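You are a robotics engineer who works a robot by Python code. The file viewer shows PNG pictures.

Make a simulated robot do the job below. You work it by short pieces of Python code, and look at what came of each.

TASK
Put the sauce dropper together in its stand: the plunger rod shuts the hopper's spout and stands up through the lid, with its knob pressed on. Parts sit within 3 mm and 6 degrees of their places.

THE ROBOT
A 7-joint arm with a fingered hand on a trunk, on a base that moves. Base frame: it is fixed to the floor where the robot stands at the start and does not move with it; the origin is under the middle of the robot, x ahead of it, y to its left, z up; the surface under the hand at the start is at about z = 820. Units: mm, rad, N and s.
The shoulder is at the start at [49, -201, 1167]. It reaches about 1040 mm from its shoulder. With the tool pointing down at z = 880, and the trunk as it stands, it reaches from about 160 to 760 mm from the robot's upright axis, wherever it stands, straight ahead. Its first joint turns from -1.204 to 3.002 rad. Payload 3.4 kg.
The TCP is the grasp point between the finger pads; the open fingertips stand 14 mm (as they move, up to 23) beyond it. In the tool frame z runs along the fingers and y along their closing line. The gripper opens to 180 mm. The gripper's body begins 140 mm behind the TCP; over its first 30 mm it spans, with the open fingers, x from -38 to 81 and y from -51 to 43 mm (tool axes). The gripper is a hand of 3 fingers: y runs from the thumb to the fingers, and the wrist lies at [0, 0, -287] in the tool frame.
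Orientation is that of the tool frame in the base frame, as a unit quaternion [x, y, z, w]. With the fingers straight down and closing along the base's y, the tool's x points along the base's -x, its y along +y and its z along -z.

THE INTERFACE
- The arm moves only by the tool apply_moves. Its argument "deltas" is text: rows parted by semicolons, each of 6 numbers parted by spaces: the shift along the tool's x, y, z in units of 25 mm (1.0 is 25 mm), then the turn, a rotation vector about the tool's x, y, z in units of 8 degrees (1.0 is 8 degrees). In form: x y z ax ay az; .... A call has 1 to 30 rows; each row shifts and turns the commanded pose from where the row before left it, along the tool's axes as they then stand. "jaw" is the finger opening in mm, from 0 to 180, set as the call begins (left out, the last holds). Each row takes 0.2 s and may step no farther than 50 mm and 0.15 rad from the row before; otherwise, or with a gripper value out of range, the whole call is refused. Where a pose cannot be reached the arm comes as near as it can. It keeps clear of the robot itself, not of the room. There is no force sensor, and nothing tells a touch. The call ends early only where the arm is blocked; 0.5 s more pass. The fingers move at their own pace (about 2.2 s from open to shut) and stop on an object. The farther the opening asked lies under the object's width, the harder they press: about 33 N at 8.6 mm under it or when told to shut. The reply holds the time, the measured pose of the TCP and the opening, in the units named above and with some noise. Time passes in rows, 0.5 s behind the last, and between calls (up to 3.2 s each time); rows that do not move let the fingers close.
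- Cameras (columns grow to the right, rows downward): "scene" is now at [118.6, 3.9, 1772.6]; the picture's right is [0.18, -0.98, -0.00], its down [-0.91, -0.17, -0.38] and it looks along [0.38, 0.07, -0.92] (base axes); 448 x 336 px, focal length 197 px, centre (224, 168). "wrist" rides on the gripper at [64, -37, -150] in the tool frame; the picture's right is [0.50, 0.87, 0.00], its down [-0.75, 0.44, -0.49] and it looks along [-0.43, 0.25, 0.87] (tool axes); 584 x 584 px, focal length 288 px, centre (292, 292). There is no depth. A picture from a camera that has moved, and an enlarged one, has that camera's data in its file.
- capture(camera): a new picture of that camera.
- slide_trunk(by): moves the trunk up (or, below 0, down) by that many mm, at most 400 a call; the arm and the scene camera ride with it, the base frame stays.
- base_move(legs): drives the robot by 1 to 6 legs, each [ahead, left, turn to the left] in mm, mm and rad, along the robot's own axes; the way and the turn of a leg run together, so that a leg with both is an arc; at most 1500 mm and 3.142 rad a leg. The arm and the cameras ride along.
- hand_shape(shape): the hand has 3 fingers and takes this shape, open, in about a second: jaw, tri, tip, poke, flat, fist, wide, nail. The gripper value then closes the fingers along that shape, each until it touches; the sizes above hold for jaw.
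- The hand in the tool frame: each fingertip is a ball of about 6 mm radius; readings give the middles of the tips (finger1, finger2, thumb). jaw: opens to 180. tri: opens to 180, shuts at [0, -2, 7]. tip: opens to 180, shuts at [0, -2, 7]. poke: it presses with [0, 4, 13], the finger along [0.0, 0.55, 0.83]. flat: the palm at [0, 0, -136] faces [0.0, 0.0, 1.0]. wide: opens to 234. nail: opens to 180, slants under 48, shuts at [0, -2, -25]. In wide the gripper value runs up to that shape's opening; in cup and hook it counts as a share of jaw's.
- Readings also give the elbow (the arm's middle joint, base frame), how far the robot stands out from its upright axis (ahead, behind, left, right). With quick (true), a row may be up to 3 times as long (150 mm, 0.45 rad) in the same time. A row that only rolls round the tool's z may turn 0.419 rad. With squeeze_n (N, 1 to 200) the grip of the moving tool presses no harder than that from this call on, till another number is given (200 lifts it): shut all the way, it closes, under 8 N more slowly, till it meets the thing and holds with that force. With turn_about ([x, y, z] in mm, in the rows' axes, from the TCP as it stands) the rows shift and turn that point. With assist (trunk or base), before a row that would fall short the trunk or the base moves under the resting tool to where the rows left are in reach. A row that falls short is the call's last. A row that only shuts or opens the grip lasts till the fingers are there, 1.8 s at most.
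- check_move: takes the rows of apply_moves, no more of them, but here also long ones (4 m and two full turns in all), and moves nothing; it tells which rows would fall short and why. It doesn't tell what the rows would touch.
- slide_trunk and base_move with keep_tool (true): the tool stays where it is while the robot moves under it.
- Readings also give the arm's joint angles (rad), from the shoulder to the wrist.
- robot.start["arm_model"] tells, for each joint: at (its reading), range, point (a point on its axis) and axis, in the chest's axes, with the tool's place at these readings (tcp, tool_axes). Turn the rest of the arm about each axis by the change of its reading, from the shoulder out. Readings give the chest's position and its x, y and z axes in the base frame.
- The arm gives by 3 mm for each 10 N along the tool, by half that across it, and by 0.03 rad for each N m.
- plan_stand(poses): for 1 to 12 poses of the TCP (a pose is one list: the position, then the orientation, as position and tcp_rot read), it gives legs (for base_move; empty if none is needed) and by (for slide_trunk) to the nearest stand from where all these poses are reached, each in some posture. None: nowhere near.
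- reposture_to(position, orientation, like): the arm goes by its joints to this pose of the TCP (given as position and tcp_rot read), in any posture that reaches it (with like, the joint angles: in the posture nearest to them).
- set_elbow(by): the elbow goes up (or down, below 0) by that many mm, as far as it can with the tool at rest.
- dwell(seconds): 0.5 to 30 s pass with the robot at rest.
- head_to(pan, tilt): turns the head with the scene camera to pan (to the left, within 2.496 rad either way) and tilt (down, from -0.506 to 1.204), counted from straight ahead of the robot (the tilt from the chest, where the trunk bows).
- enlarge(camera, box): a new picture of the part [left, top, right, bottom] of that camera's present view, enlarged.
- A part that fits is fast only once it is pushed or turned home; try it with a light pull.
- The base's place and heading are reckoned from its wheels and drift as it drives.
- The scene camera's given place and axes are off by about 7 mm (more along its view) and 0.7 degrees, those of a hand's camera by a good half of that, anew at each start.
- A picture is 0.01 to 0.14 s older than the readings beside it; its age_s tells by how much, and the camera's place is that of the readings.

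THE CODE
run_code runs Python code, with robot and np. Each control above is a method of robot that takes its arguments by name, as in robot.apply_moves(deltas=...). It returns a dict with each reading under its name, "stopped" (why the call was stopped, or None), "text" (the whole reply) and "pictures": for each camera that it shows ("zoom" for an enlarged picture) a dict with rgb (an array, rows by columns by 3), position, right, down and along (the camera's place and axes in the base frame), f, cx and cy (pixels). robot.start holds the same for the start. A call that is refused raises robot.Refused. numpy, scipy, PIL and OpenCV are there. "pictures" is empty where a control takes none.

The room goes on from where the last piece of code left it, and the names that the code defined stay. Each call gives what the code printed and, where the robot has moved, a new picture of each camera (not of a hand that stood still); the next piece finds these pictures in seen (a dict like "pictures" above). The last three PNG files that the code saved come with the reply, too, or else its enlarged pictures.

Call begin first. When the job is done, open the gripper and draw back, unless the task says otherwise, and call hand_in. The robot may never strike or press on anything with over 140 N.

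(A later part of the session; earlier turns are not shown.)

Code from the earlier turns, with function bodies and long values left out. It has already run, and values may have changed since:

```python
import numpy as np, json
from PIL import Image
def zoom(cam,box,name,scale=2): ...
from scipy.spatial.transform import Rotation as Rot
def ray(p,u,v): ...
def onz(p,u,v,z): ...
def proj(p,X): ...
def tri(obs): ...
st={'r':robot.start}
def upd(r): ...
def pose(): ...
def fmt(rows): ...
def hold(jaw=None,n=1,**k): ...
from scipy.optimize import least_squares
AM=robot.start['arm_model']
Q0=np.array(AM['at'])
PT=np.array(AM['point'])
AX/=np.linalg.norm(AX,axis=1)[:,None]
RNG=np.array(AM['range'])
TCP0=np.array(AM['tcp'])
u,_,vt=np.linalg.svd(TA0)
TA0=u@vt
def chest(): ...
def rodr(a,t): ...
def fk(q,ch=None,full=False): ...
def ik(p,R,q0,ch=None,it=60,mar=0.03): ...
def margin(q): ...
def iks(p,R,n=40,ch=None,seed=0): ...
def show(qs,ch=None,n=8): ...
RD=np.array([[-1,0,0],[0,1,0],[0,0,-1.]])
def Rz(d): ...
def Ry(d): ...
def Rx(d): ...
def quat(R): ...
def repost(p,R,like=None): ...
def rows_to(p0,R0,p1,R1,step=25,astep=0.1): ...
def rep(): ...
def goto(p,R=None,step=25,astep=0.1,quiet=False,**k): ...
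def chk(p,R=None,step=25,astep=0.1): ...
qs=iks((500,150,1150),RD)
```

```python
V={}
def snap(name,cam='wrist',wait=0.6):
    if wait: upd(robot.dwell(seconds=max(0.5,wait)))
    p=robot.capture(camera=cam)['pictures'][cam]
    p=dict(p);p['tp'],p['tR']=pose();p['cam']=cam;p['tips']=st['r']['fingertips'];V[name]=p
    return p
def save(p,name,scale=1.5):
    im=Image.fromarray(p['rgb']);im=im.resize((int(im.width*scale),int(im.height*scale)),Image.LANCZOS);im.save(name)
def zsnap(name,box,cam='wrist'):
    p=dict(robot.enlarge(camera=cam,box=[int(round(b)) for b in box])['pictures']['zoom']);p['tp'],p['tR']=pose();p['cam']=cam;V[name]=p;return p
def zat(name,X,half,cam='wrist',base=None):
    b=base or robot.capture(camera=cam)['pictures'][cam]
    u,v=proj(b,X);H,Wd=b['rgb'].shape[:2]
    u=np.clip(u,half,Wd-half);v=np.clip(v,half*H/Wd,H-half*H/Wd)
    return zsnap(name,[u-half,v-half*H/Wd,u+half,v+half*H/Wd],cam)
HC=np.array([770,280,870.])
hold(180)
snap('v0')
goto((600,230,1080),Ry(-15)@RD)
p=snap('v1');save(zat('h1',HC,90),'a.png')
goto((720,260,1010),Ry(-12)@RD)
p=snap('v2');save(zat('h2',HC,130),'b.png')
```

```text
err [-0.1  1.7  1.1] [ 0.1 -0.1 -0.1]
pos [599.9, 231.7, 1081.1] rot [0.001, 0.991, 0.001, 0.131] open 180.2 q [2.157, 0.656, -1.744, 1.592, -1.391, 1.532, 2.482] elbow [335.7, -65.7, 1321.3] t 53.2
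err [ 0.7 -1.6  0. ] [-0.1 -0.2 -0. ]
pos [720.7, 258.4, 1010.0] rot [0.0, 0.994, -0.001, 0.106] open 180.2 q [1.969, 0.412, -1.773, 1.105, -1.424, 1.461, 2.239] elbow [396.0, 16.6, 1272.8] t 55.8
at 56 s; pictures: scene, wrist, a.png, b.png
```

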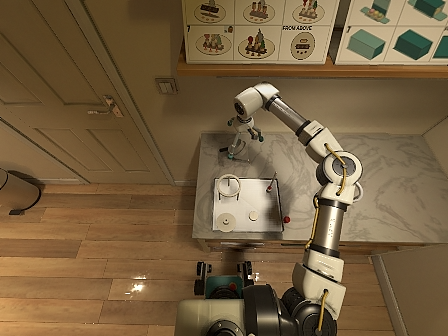

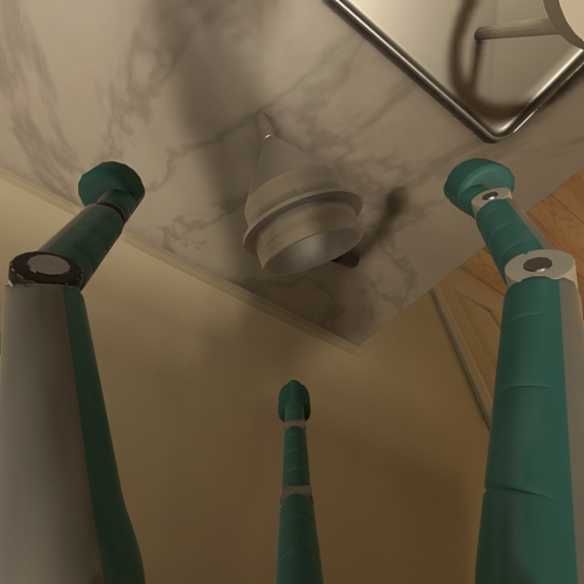

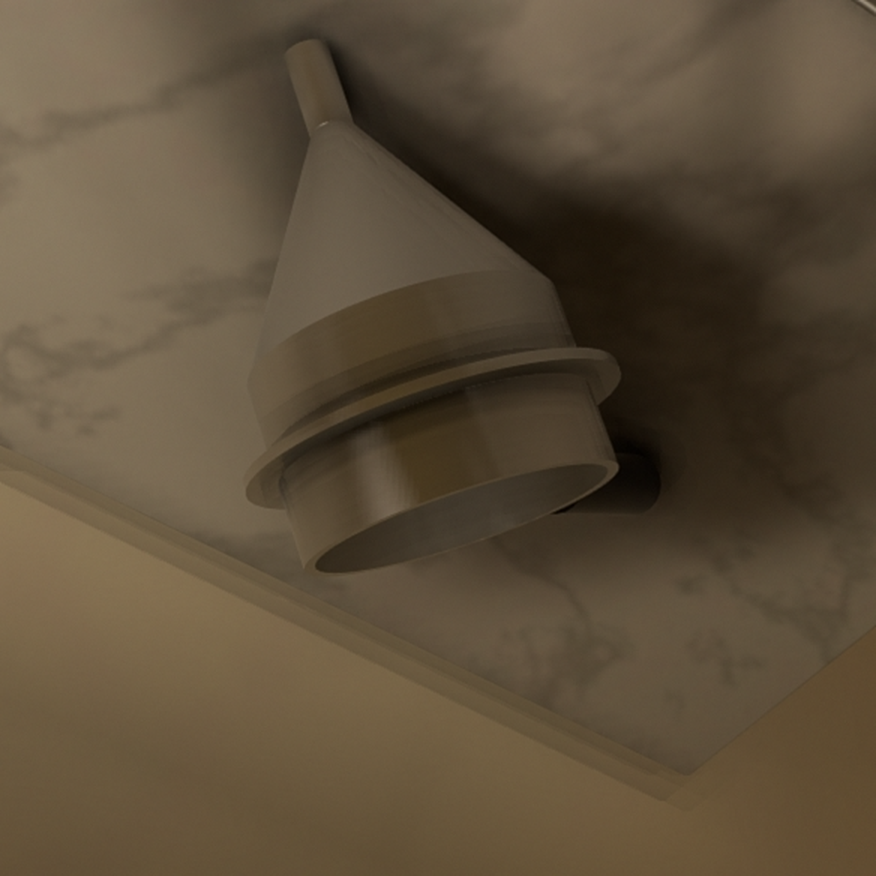

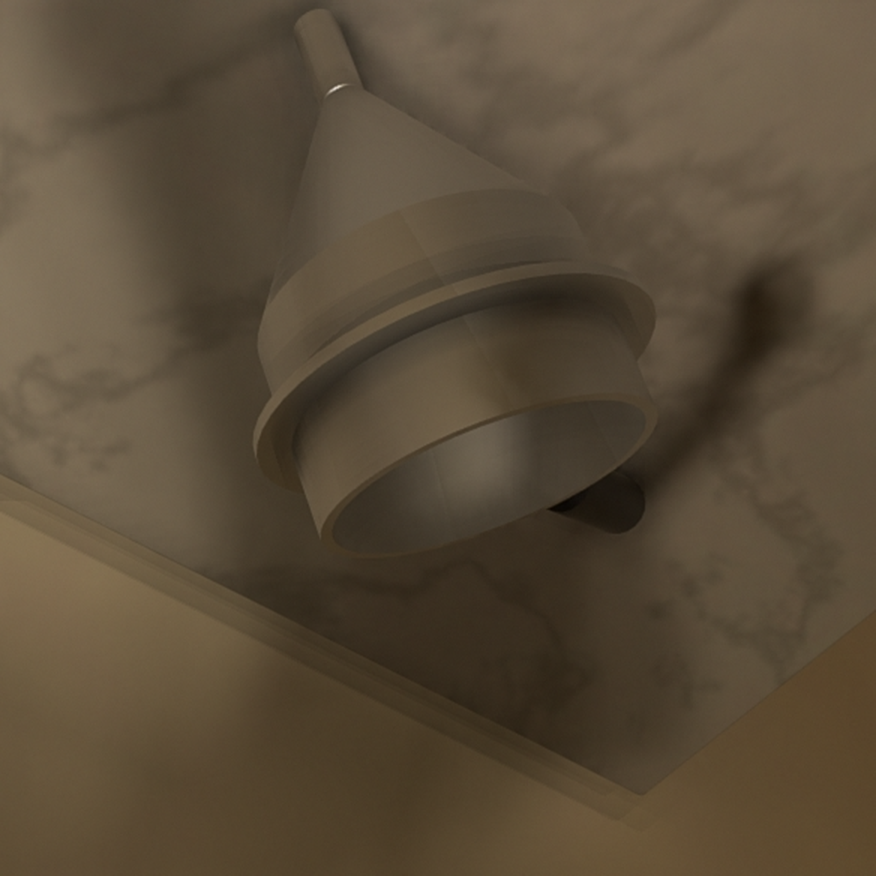

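```python
goto((730,240,1015),Ry(-12)@Rz(70)@RD)
p=snap('v3');save(zat('h3',HC,140),'a.png')
goto((770,290,1015),Ry(-12)@Rz(150)@RD)
p=snap('v4');save(zat('h4',HC,140),'b.png')
goto((740,350,1025),Ry(-12)@Rz(235)@RD)
p=snap('v5');save(zat('h5',HC,140),'c.png')
```

```text
err [ 0.7 -0.2 -0.1] [ 0.1  0.4 -0.1]
pos [730.7, 239.8, 1014.9] rot [-0.57, 0.816, -0.057, 0.083] open 180.2 q [1.915, 0.426, -1.716, 1.049, -1.466, 1.491, 0.958] elbow [396.1, 11.4, 1266.8] t 60.0
err [ 1.5 -0.5 -0.7] [-0.2 -0.2 -0.1]
pos [771.5, 289.5, 1014.3] rot [0.96, -0.258, 0.103, -0.026] open 180.2 q [1.874, 0.227, -1.677, 0.764, -1.496, 1.503, -0.517] elbow [417.5, 85.4, 1258.9] t 64.7
err [-1.6 -0.7  0.1] [ 0.1 -0.1  0.1]
pos [738.4, 349.3, 1025.1] rot [0.882, 0.46, 0.094, 0.048] open 180.2 q [1.888, 0.178, -1.642, 0.853, -1.511, 1.532, -1.866] elbow [418.8, 108.0, 1266.3] t 68.9
at 70 s; pictures: scene, wrist, a.png, b.png, c.png
```

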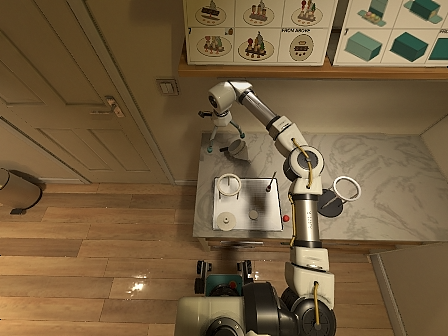

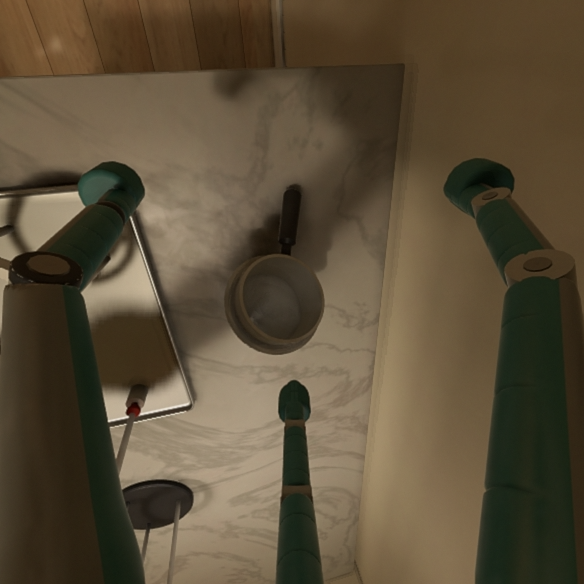

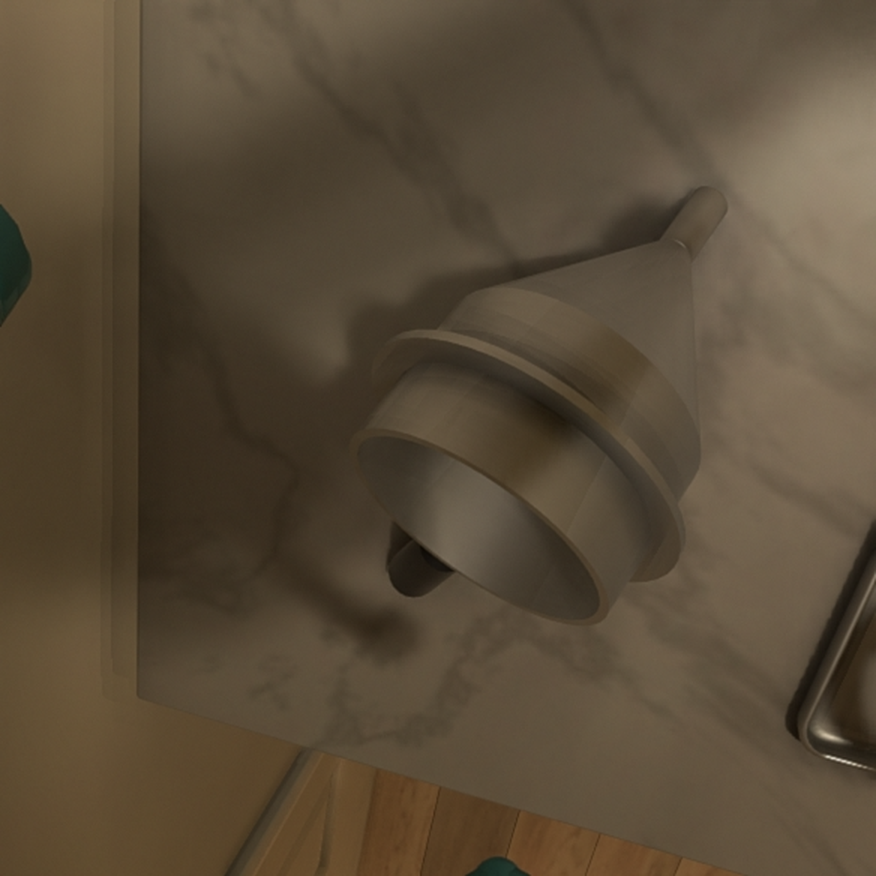

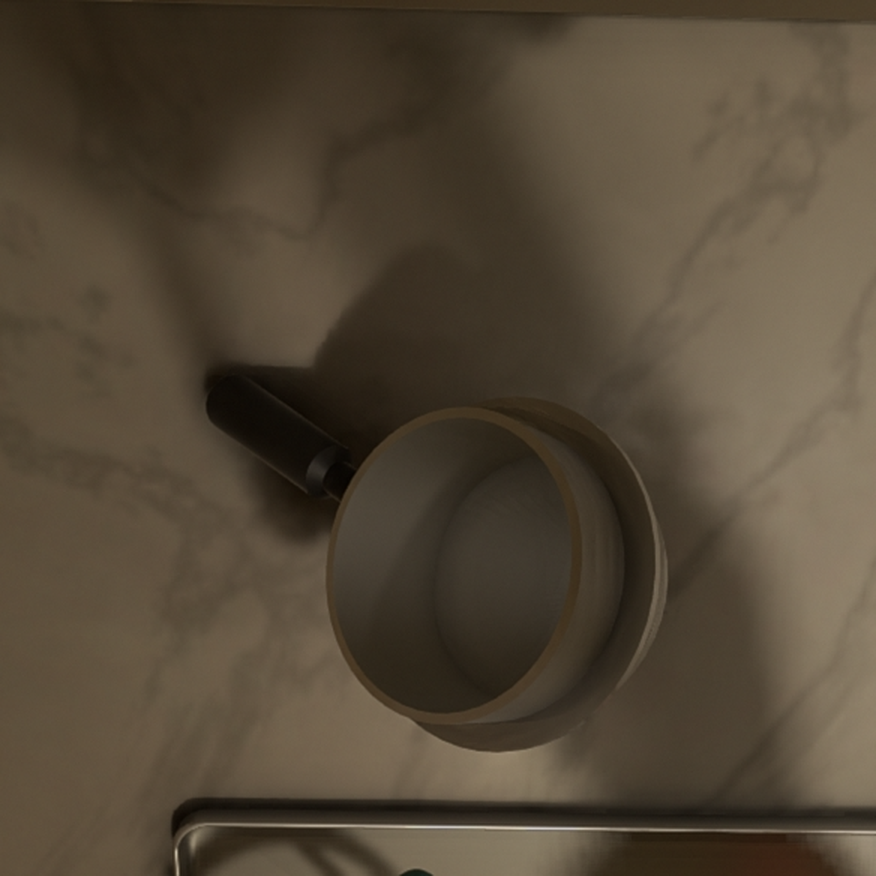

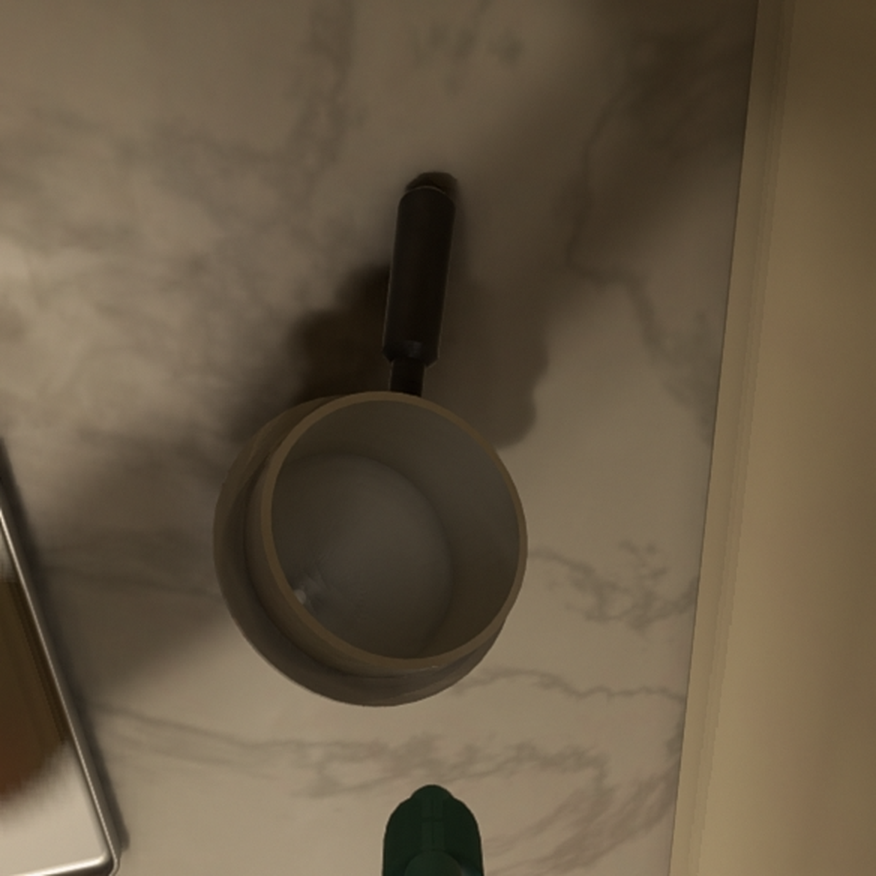

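```python
import cv2
for n in ['v0','v1','v2','v3','v4','v5','h5']:
    p=V[n];print(n,np.round(p['tR'].T@(p['position']-p['tp']),2).tolist(),np.round(p['tR'].T@p['along'],4).tolist(),np.round(p['tR'].T@p['right'],4).tolist(),p['f'],p['cx'],p['cy'])
def rect(p,x0,x1,y0,y1,z=820,res=1.0):
    xs=np.arange(x1,x0,-res);ys=np.arange(y1,y0,-res)
    X,Y=np.meshgrid(xs,ys,indexing='ij')
    P=np.stack([X,Y,np.full_like(X,z)],-1)
    uv=proj(p,P).astype(np.float32)-0.5
    front=((P-p['position'])@p['along'])>0
    im=cv2.remap(p['rgb'],uv[...,0],uv[...,1],cv2.INTER_CUBIC);im[~front]=0
    return im
ims=[rect(V[n],450,960,-50,500,res=1.0) for n in ['v0','v1','v2','v3','v4','v5']]
Image.fromarray(np.vstack([np.hstack(ims[:3]),np.hstack(ims[3:])])).save('a.png')
```

```text
v0 [66.05, -36.74, -150.56] [-0.427, 0.2466, 0.87] [0.5001, 0.8659, -0.0001] 288.0 292.0 292.0
v1 [65.34, -38.59, -151.13] [-0.4245, 0.2491, 0.8705] [0.5023, 0.8647, -0.0025] 288.0 292.0 292.0
v2 [66.75, -35.98, -148.65] [-0.4252, 0.2469, 0.8709] [0.4999, 0.8661, -0.0015] 288.0 292.0 292.0
v3 [65.29, -36.34, -151.86] [-0.426, 0.245, 0.8709] [0.4996, 0.8663, 0.0005] 288.0 292.0 292.0
v4 [63.62, -37.19, -150.63] [-0.4291, 0.2465, 0.869] [0.4974, 0.8675, -0.0003] 288.0 292.0 292.0
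v5 [63.65, -37.17, -149.65] [-0.4277, 0.2446, 0.8702] [0.4993, 0.8664, 0.0019] 288.0 292.0 292.0
h5 [63.65, -37.17, -149.65] [-0.4277, 0.2446, 0.8702] [0.4993, 0.8664, 0.0019] 600.7 283.7 340.0
at 70 s; pictures: a.png
```

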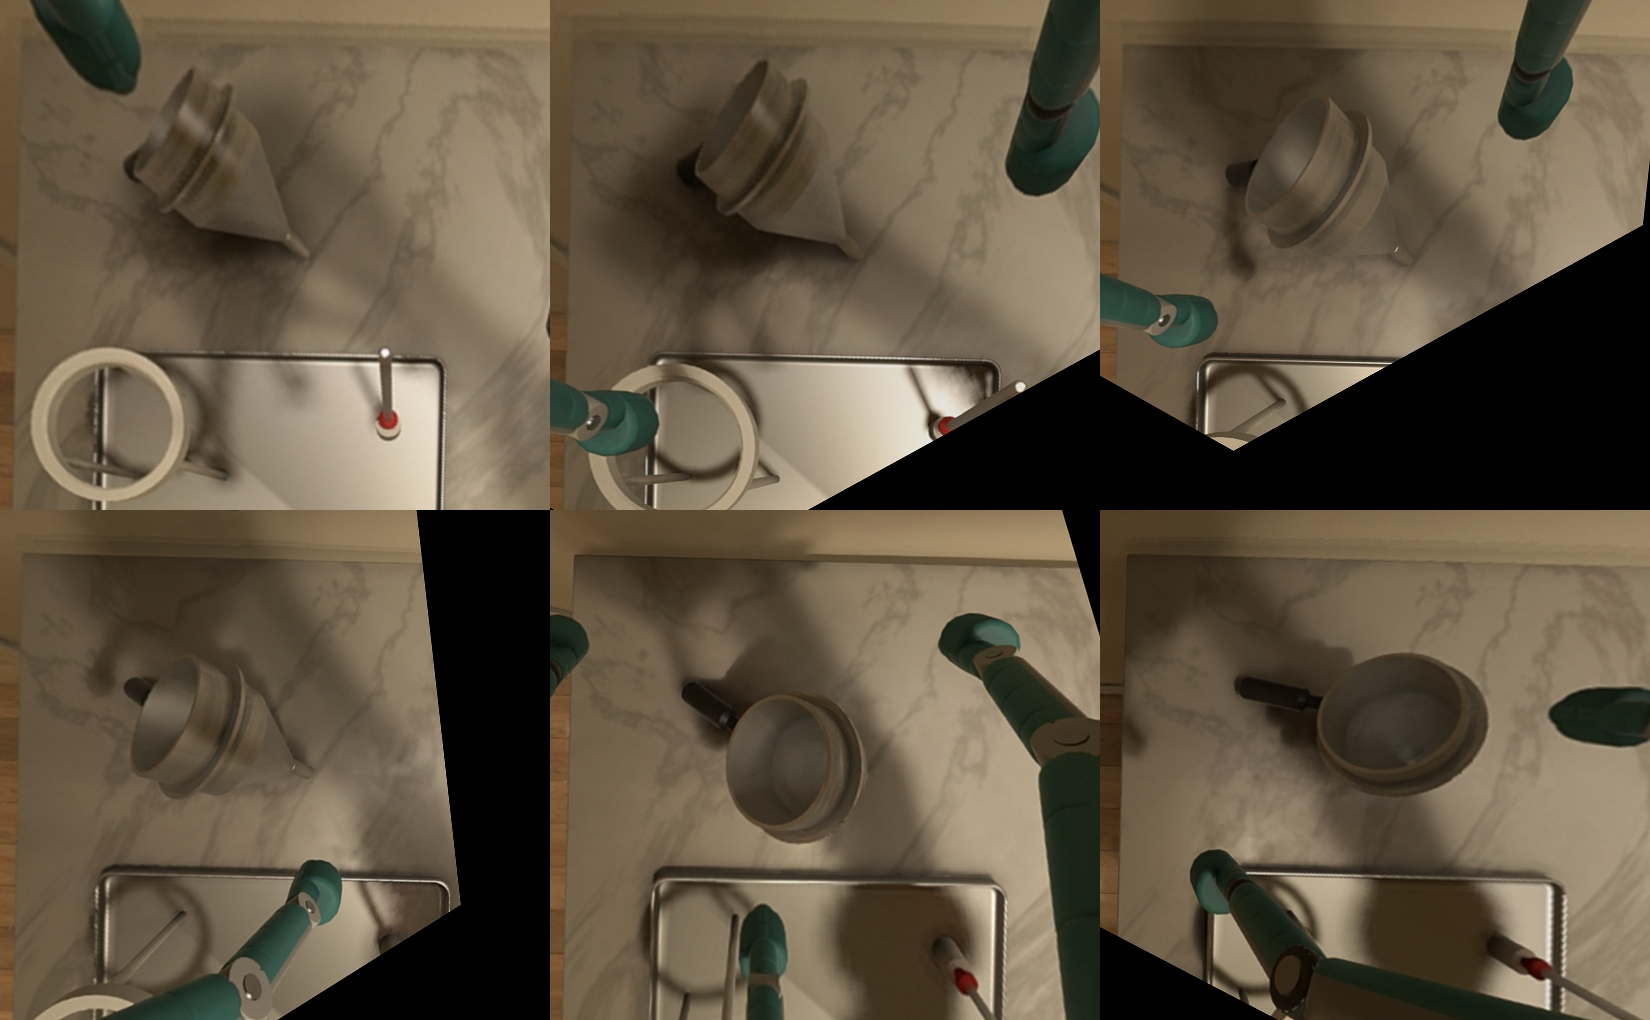

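```python
def bp(im):
    g=np.log(im.astype(np.float32).mean(2)+5)
    return cv2.GaussianBlur(g,(0,0),1.2)-cv2.GaussianBlur(g,(0,0),5)
def validmask(im):
    f=im.astype(int)
    m=(f.sum(2)>40)&(f[...,0]>f[...,1]-2)&(f[...,0]<1.5*f[...,1])
    return cv2.erode(m.astype(np.uint8),np.ones((13,13),np.uint8))>0
def matches(pa,pb,box=(300,910,-500,470),z=820,h=20,s=22,thr=0.75,stride=20):
    x0,x1,y0,y1=box
    A=rect(pa,*box,z=z);B=rect(pb,*box,z=z);ma=validmask(A);mb=validmask(B);a=bp(A);b=bp(B)
    out=[]
    for i in range(h+s,a.shape[0]-h-s,stride):
        for j in range(h+s,a.shape[1]-h-s,stride):
            if not ma[i-h:i+h+1,j-h:j+h+1].all() or not mb[i,j]: continue
            T=a[i-h:i+h+1,j-h:j+h+1]
            if T.std()>0.035 or T.std()<0.004: continue
            gx=cv2.Sobel(T,cv2.CV_32F,1,0);gy=cv2.Sobel(T,cv2.CV_32F,0,1)
            ev=np.linalg.eigvalsh([[(gx*gx).sum(),(gx*gy).sum()],[(gx*gy).sum(),(gy*gy).sum()]])
            if ev[0]/ev[1]<0.25: continue
            C=cv2.matchTemplate(b[i-h-s:i+h+s+1,j-h-s:j+h+s+1],T,cv2.TM_CCOEFF_NORMED)
            k=np.unravel_index(C.argmax(),C.shape)
            if C[k]<thr or min(k)==0 or max(k)==2*s: continue
            di=k[0]-s+0.5*(C[k[0]-1,k[1]]-C[k[0]+1,k[1]])/(C[k[0]-1,k[1]]-2*C[k]+C[k[0]+1,k[1]])
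            dj=k[1]-s+0.5*(C[k[0],k[1]-1]-C[k[0],k[1]+1])/(C[k[0],k[1]-1]-2*C[k]+C[k[0],k[1]+1])
            out.append(np.r_[proj(pa,[x1-i,y1-j,z]),proj(pb,[x1-i-di,y1-j-dj,z])])
    return np.array(out).reshape(-1,4)
def camR(p):
    M=np.stack([p['right'],p['down'],p['along']],1);u,_,vt=np.linalg.svd(M);return u@vt
def corr(p,x,d=None):
    q=dict(p);M=camR(p);pos=p['position']+M@x[:3];M=M@Rot.from_rotvec(x[3:6]).as_matrix()
    if d is not None:
        pos=pos+d[:3];M=Rot.from_rotvec(d[3:6]).as_matrix()@M
    q['position']=pos;q['right'],q['down'],q['along']=M.T;return q
def onzv(p,uv,z):
    d=p['along']+np.outer((uv[:,0]-p['cx'])/p['f'],p['right'])+np.outer((uv[:,1]-p['cy'])/p['f'],p['down'])
    return p['position']+d*((z-p['position'][2])/d[:,2])[:,None]
MM={}
def addmatches(names):
    for i,a in enumerate(names):
        for b in names[i+1:]:
            if (a,b) not in MM: MM[a,b]=matches(V[a],V[b])
def calib(names,perview=0.0):
    n=len(names)
    def res(x):
        cs={k:corr(V[k],x[:6],x[7+6*i:13+6*i] if perview else None) for i,k in enumerate(names)}
        out=[]
        for (a,b),m in MM.items():
            if a in cs and b in cs and len(m)>3: out.append((onzv(cs[a],m[:,:2],x[6])-onzv(cs[b],m[:,2:],x[6]))[:,:2].ravel()/0.5/np.sqrt(max(1,len(m)/15)))
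        out.append(x[:3]/4);out.append(x[3:6]/0.007);out.append([(x[6]-820)/10])
        if perview: out.append((x[7:].reshape(-1,6)/(perview*np.array([1,1,1,.002,.002,.002]))).ravel())
        return np.concatenate(out)
    x0=np.zeros(7+(6*n if perview else 0));x0[6]=820
    s=least_squares(res,x0,loss='soft_l1',x_scale=np.r_[[1,1,1,.002,.002,.002,1],np.tile([1,1,1,.002,.002,.002],n if perview else 0)])
    x=s.x;cs={k:corr(V[k],x[:6],x[7+6*i:13+6*i] if perview else None) for i,k in enumerate(names)}
    e=np.concatenate([np.linalg.norm((onzv(cs[a],m[:,:2],x[6])-onzv(cs[b],m[:,2:],x[6])),axis=1) for (a,b),m in MM.items() if a in cs and b in cs and len(m)>3])
    cov=np.linalg.inv(s.jac.T@s.jac)
    print('t',np.round(x[:3],2).tolist(),'r deg',np.round(np.degrees(x[3:6]),2).tolist(),'z %.2f'%x[6],'median err %.2f'%np.median(e),len(e),'sd',np.round(np.sqrt(np.diag(cov))[:7]*[1,1,1,57,57,57,1],2).tolist())
    if perview: print(np.round(x[7:].reshape(-1,6)*[1,1,1,57.3,57.3,57.3],2).tolist())
    return x
names=['v0','v1','v2','v3','v4','v5'];addmatches(names)
print({k:len(m) for k,m in MM.items()})
x=calib(names);x=calib(names,1.0)
```

```text
{('v0', 'v1'): 91, ('v0', 'v2'): 63, ('v0', 'v3'): 39, ('v0', 'v4'): 59, ('v0', 'v5'): 88, ('v1', 'v2'): 53, ('v1', 'v3'): 45, ('v1', 'v4'): 59, ('v1', 'v5'): 62, ('v2', 'v3'): 33, ('v2', 'v4'): 35, ('v2', 'v5'): 34, ('v3', 'v4'): 44, ('v3', 'v5'): 38, ('v4', 'v5'): 42}
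t [-3.28, -0.74, 3.96] r deg [0.14, 0.37, 0.23] z 822.15 median err 0.91 785 sd [0.15, 0.29, 0.32, 0.02, 0.02, 0.03, 0.51]
t [-2.93, 2.66, 0.6] r deg [0.11, 0.34, 0.21] z 830.42 median err 0.25 785 sd [0.87, 2.37, 3.32, 0.06, 0.13, 0.21, 5.13]
[[1.12, 0.65, -2.94, 0.02, 0.02, -0.05], [0.96, 0.12, -1.37, -0.0, -0.01, -0.03], [-0.91, -1.19, 0.87, 0.02, -0.0, -0.03], [-0.11, -0.05, -0.13, 0.02, 0.04, 0.04], [-0.28, -0.47, 0.42, -0.01, -0.06, 0.03], [-0.42, 0.7, 1.19, 0.0, 0.04, 0.05]]
at 70 s; pictures: none, as the robot has not moved
```

```python
CM=np.mean([V[n]['tR'].T@camR(V[n]) for n in names],0);u,_,vt=np.linalg.svd(CM);CM=u@vt
CP=np.mean([V[n]['tR'].T@(V[n]['position']-V[n]['tp']) for n in names],0);print(CP)
def fromtcp(p):
    q=dict(p);q['position']=p['tp']+p['tR']@CP;q['right'],q['down'],q['along']=(p['tR']@CM).T;return q
Vb=dict(V)
for n in names: V[n]=fromtcp(Vb[n])
x=calib(names);x=calib(names,1.0)
V.update(Vb)
```

```text
[  65.1  -37.  -150.4]
t [-2.91, -2.02, 3.14] r deg [0.08, 0.24, 0.27] z 819.50 median err 0.93 785 sd [0.16, 0.31, 0.34, 0.02, 0.02, 0.03, 0.54]
t [-3.15, 3.13, 0.8] r deg [0.12, 0.33, 0.23] z 831.37 median err 0.25 785 sd [0.8, 2.49, 3.36, 0.06, 0.14, 0.21, 5.55]
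[[0.98, 1.34, -2.47, 0.02, -0.01, -0.02], [1.05, -0.77, -0.65, 0.0, 0.03, 0.12], [-1.6, -0.03, -0.86, 0.04, 0.07, -0.02], [-0.08, -0.47, 1.49, -0.02, -0.0, 0.02], [-0.54, 0.22, 0.98, 0.01, 0.03, -0.12], [-0.02, 0.05, 0.61, -0.01, 0.14, 0.02]]
at 70 s; pictures: none, as the robot has not moved
```

```python
goto((640,280,1075),Ry(-15)@Rz(235)@RD)
goto((520,100,1110),Ry(-10)@Rz(235)@RD)
p=snap('v6')
SC=np.array([456,-183,940.])
save(zat('s6',SC,130),'a.png')
goto((480,-120,1110),Rx(-10)@Rz(235)@RD)
p=snap('v7');save(zat('s7',[456,-183,1000.],130),'b.png')
goto((540,-190,1110),Rz(150)@RD)
p=snap('v8');save(zat('s8',[456,-183,1000.],130),'c.png')
```

```text
err [ 0.3  1.  -0.8] [-0.5 -0.   0.1]
pos [640.3, 281.0, 1074.2] rot [0.879, 0.459, 0.114, 0.064] open 180.2 q [2.025, 0.499, -1.604, 1.408, -1.494, 1.602, -1.634] elbow [377.1, -13.4, 1293.4] t 71.5
err [-0.7 -0.1 -0.8] [ 0.4 -0.  -0.1]
pos [519.3, 99.9, 1109.2] rot [0.884, 0.459, 0.079, 0.037] open 180.2 q [2.101, 0.988, -1.538, 1.744, -1.381, 1.789, -1.756] elbow [260.9, -159.4, 1273.1] t 73.8
err [ 1.9 -0.7  3.8] [ 0.1  0.1 -0.1]
pos [481.9, -120.7, 1113.8] rot [0.884, 0.459, -0.041, 0.076] open 180.2 q [2.367, 1.206, -1.843, 1.538, -1.522, 2.014, -2.267] elbow [178.7, -201.1, 1268.7] t 76.7
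err [-0.5  1.  -1.8] [0.  0.5 0.1]
pos [539.5, -189.0, 1108.2] rot [0.966, -0.258, -0.004, 0.001] open 180.2 q [2.232, 1.141, -1.799, 1.096, -1.504, 1.944, -1.119] elbow [206.0, -193.8, 1269.4] t 80.8
at 81 s; pictures: scene, wrist, a.png, b.png, c.png
```

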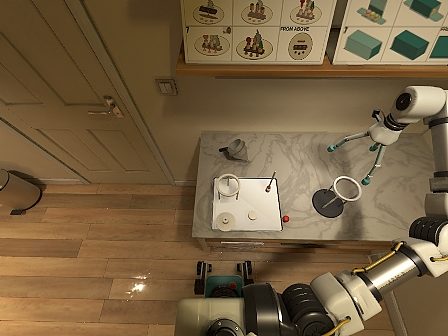

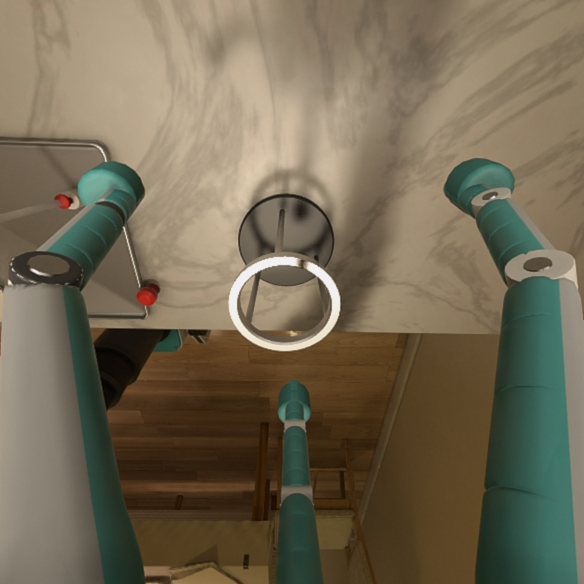

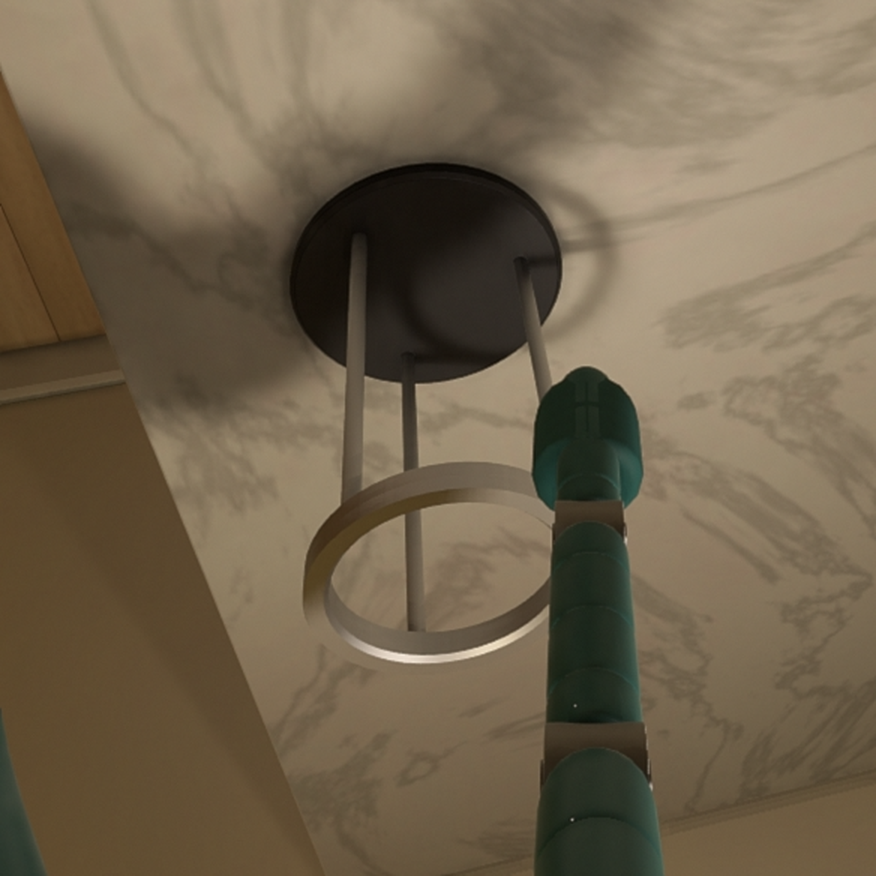

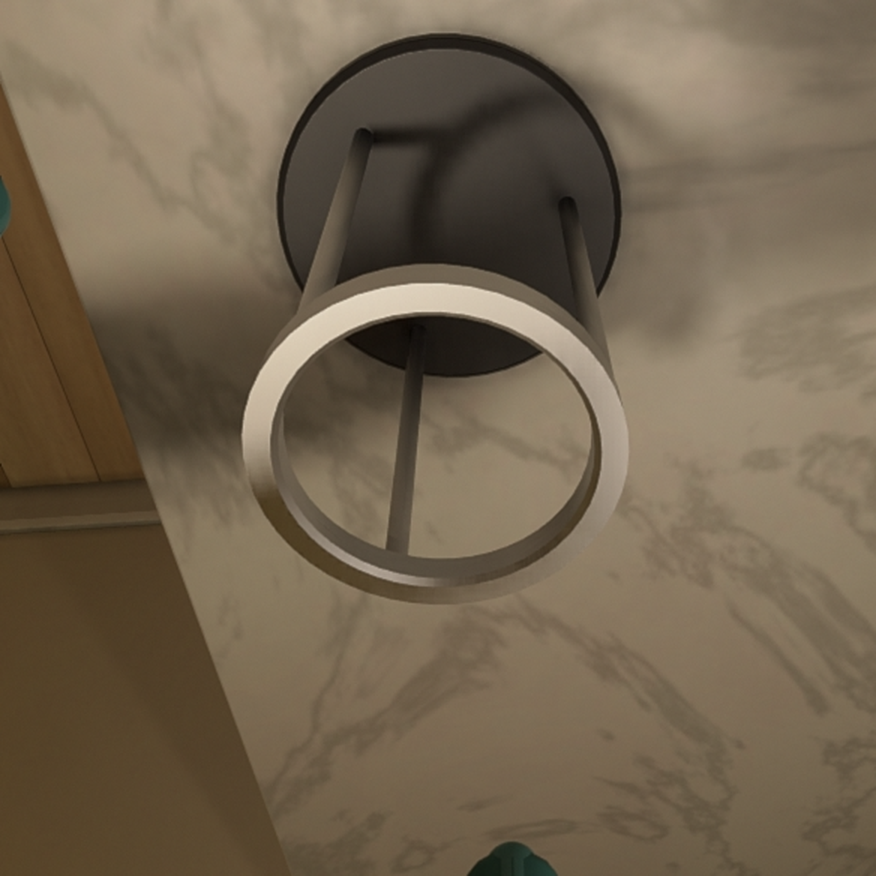

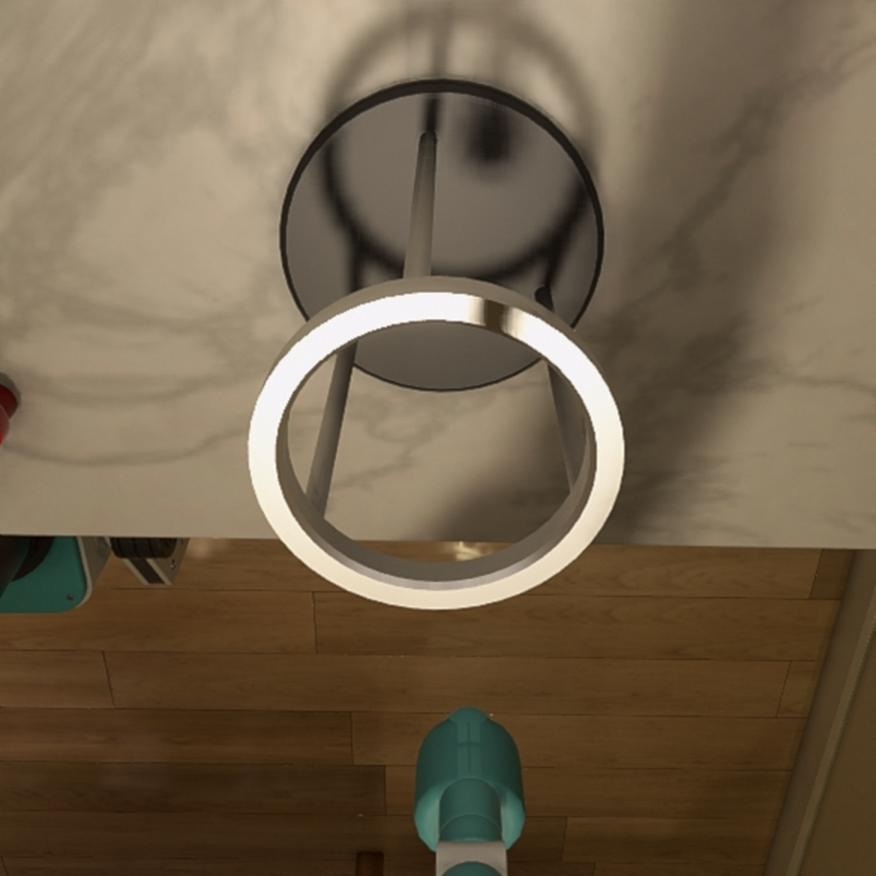

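```python
goto((460,-230,1085),Rx(-5)@Rz(60)@RD,quiet=True)
p=snap('v9');zat('s9',[456,-183,1000.],150)
goto((400,-150,1085),Ry(-10)@Rz(-20)@RD,quiet=True)
p=snap('v10');zat('s10',[456,-183,1000.],150)
goto((390,-20,1080),Ry(-10)@Rz(20)@RD)
p=snap('v11');save(zat('r11',[531,114,930.],130),'a.png');save(zat('r11b',[531,114,855.],49),'b.png');save(zat('k11',[375,46,840.],49),'c.png')
```

```text
err [1.8 0.7 0. ] [-0.1  0.1 -0.4]
pos [391.8, -19.3, 1080.0] rot [-0.17, 0.982, -0.016, 0.085] open 180.2 q [2.136, 1.463, -1.511, 2.054, -1.374, 1.878, 1.838] elbow [105.5, -234.6, 1211.6] t 91.8
at 92 s; pictures: scene, wrist, a.png, b.png, c.png
```

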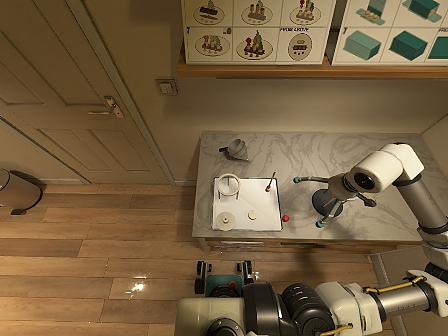

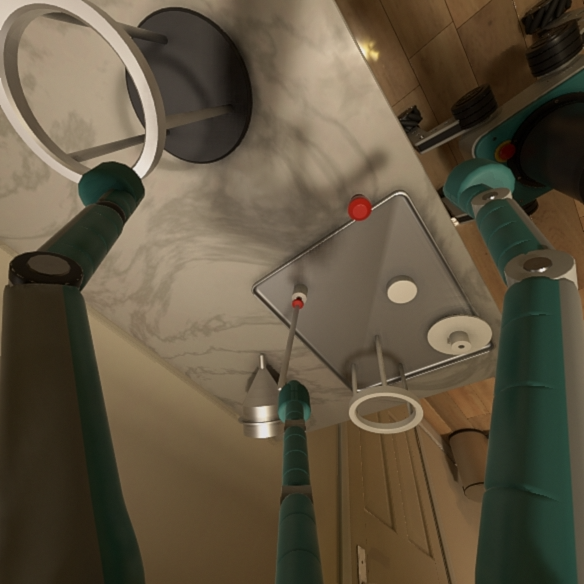

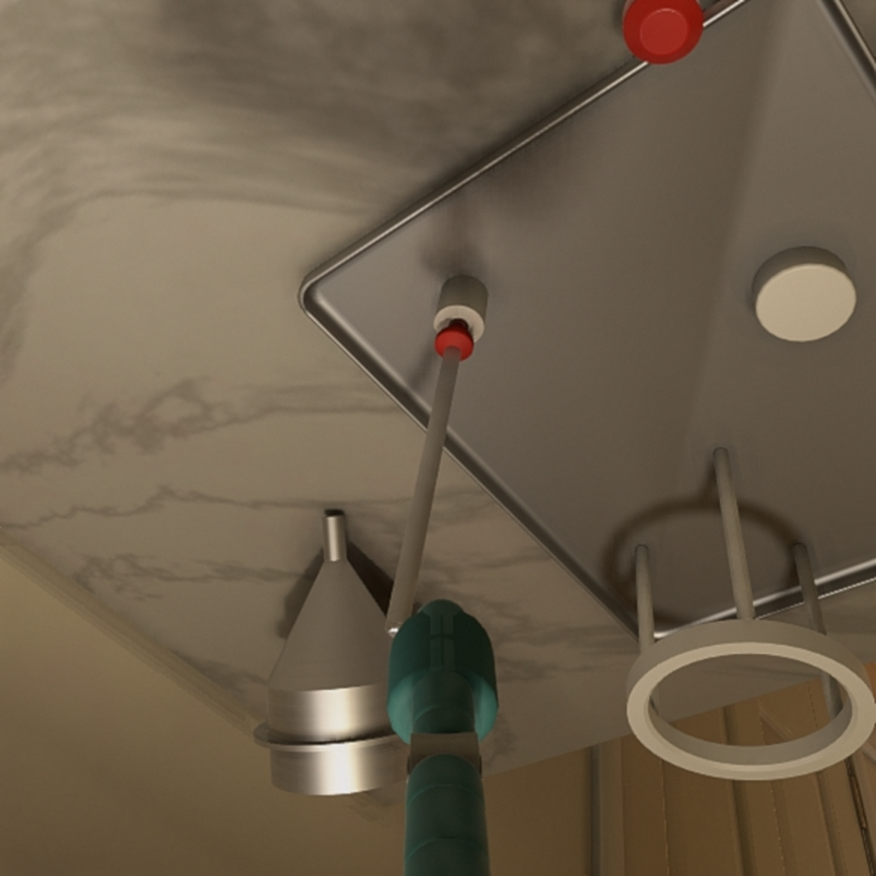

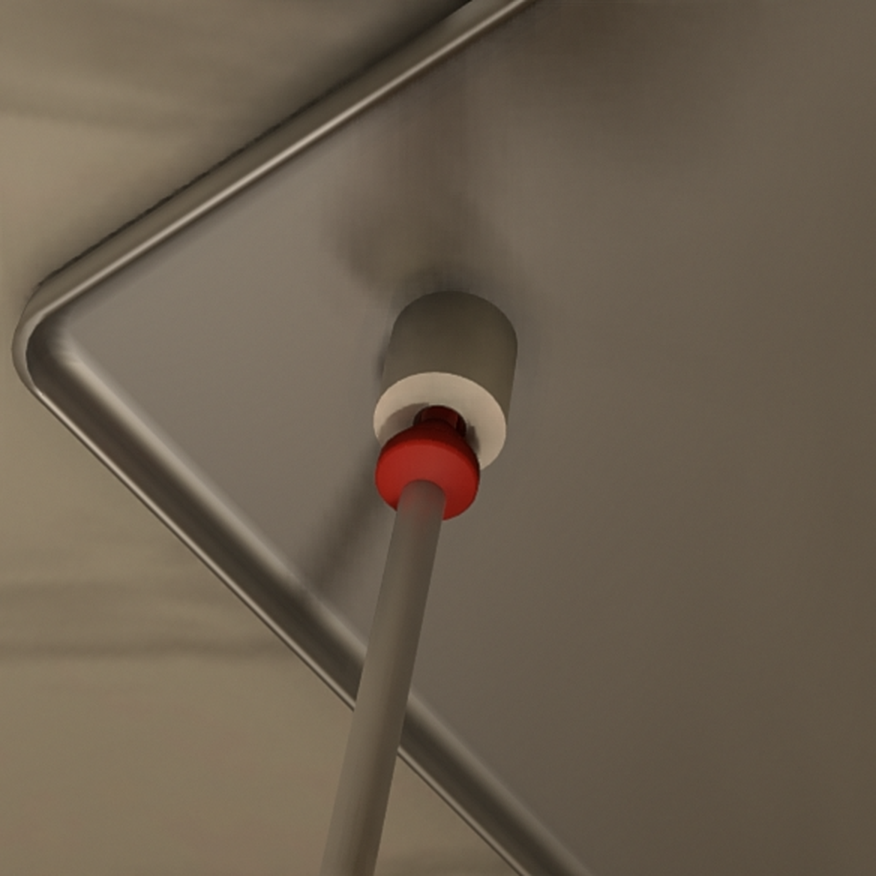

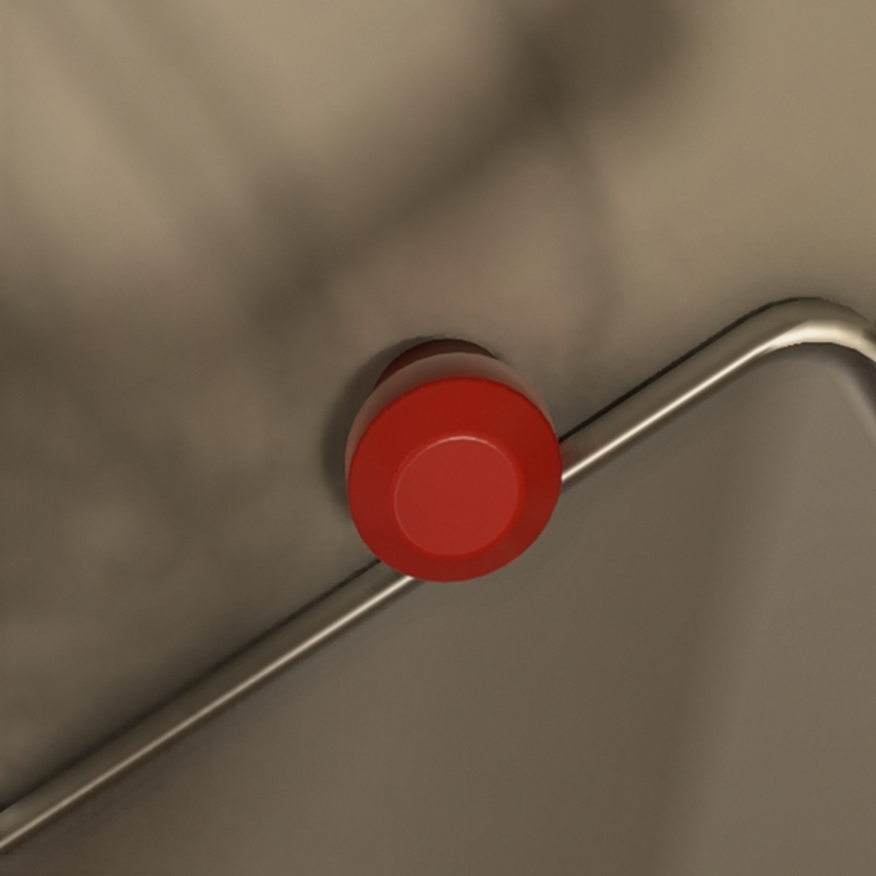

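```python
goto((400,170,1085),Ry(-5)@Rz(60)@RD,quiet=True)
p=snap('v12');save(zat('l12',[373,345,840.],65),'a.png');zat('r12',[531,114,930.],200)
goto((430,260,1075),Rx(-12)@Rz(150)@RD,quiet=True)
p=snap('v13');zat('l13',[373,345,840.],65);zat('k13',[375,46,840.],49)
goto((450,270,1075),Rx(-12)@Rz(235)@RD)
p=snap('v14');save(zat('r14',[531,114,930.],130),'b.png');save(zat('k14',[375,46,840.],49),'c.png');zat('r14b',[531,114,855.],49)
names=['v%d'%i for i in range(15)];addmatches(names)
x=calib(names);x=calib(names,1.0)
```

```text
err [-0.5  0.5  1. ] [ 0.3 -0.4  0.3]
pos [449.5, 270.5, 1076.0] rot [0.881, 0.461, -0.044, 0.092] open 180.2 q [2.169, 0.497, -1.703, 1.751, -1.197, 1.799, -1.318] elbow [358.4, -11.5, 1338.7] t 103.7
t [-2.06, -2.65, 2.83] r deg [0.06, 0.22, 0.34] z 819.53 median err 1.68 5033 sd [0.06, 0.09, 0.12, 0.0, 0.01, 0.0, 0.15]
t [13.23, 59.42, -13.71] r deg [0.11, 0.46, -0.01] z 1041.33 median err 0.17 5033 sd [1.49, 5.77, 7.84, 0.04, 0.12, 0.17, 15.56]
[[-0.38, 1.96, -31.15, -0.04, 0.05, -0.06], [-15.32, -31.21, 1.32, -0.02, -0.04, -0.06], [-73.06, -45.22, 33.01, 0.01, -0.02, -0.01], [-58.36, -25.17, 32.8, -0.02, 0.04, 0.07], [-83.93, -23.82, 33.37, -0.04, -0.98, 0.11], [-92.86, -49.72, 23.75, 0.0, -0.03, 0.09], [-0.18, 58.85, -13.39, 0.04, 0.01, -0.0], [-0.56, 135.32, -15.54, -0.02, -0.04, -0.03], [0.02, 184.29, -12.44, 0.03, -0.0, 0.03], [37.59, 164.88, -0.15, 0.07, -0.11, -0.04], [58.0, 135.49, -2.06, 0.0, 0.0, -0.02], [71.87, 75.25, 0.29, 0.1, -0.03, 0.01], [69.74, 0.11, -2.18, 0.05, 0.02, -0.04], [45.78, -35.04, 2.72, -0.03, -0.03, 0.01], [11.2, -39.52, -0.16, -0.02, -0.0, 0.02]]
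at 104 s; pictures: scene, wrist, a.png, b.png, c.png
```

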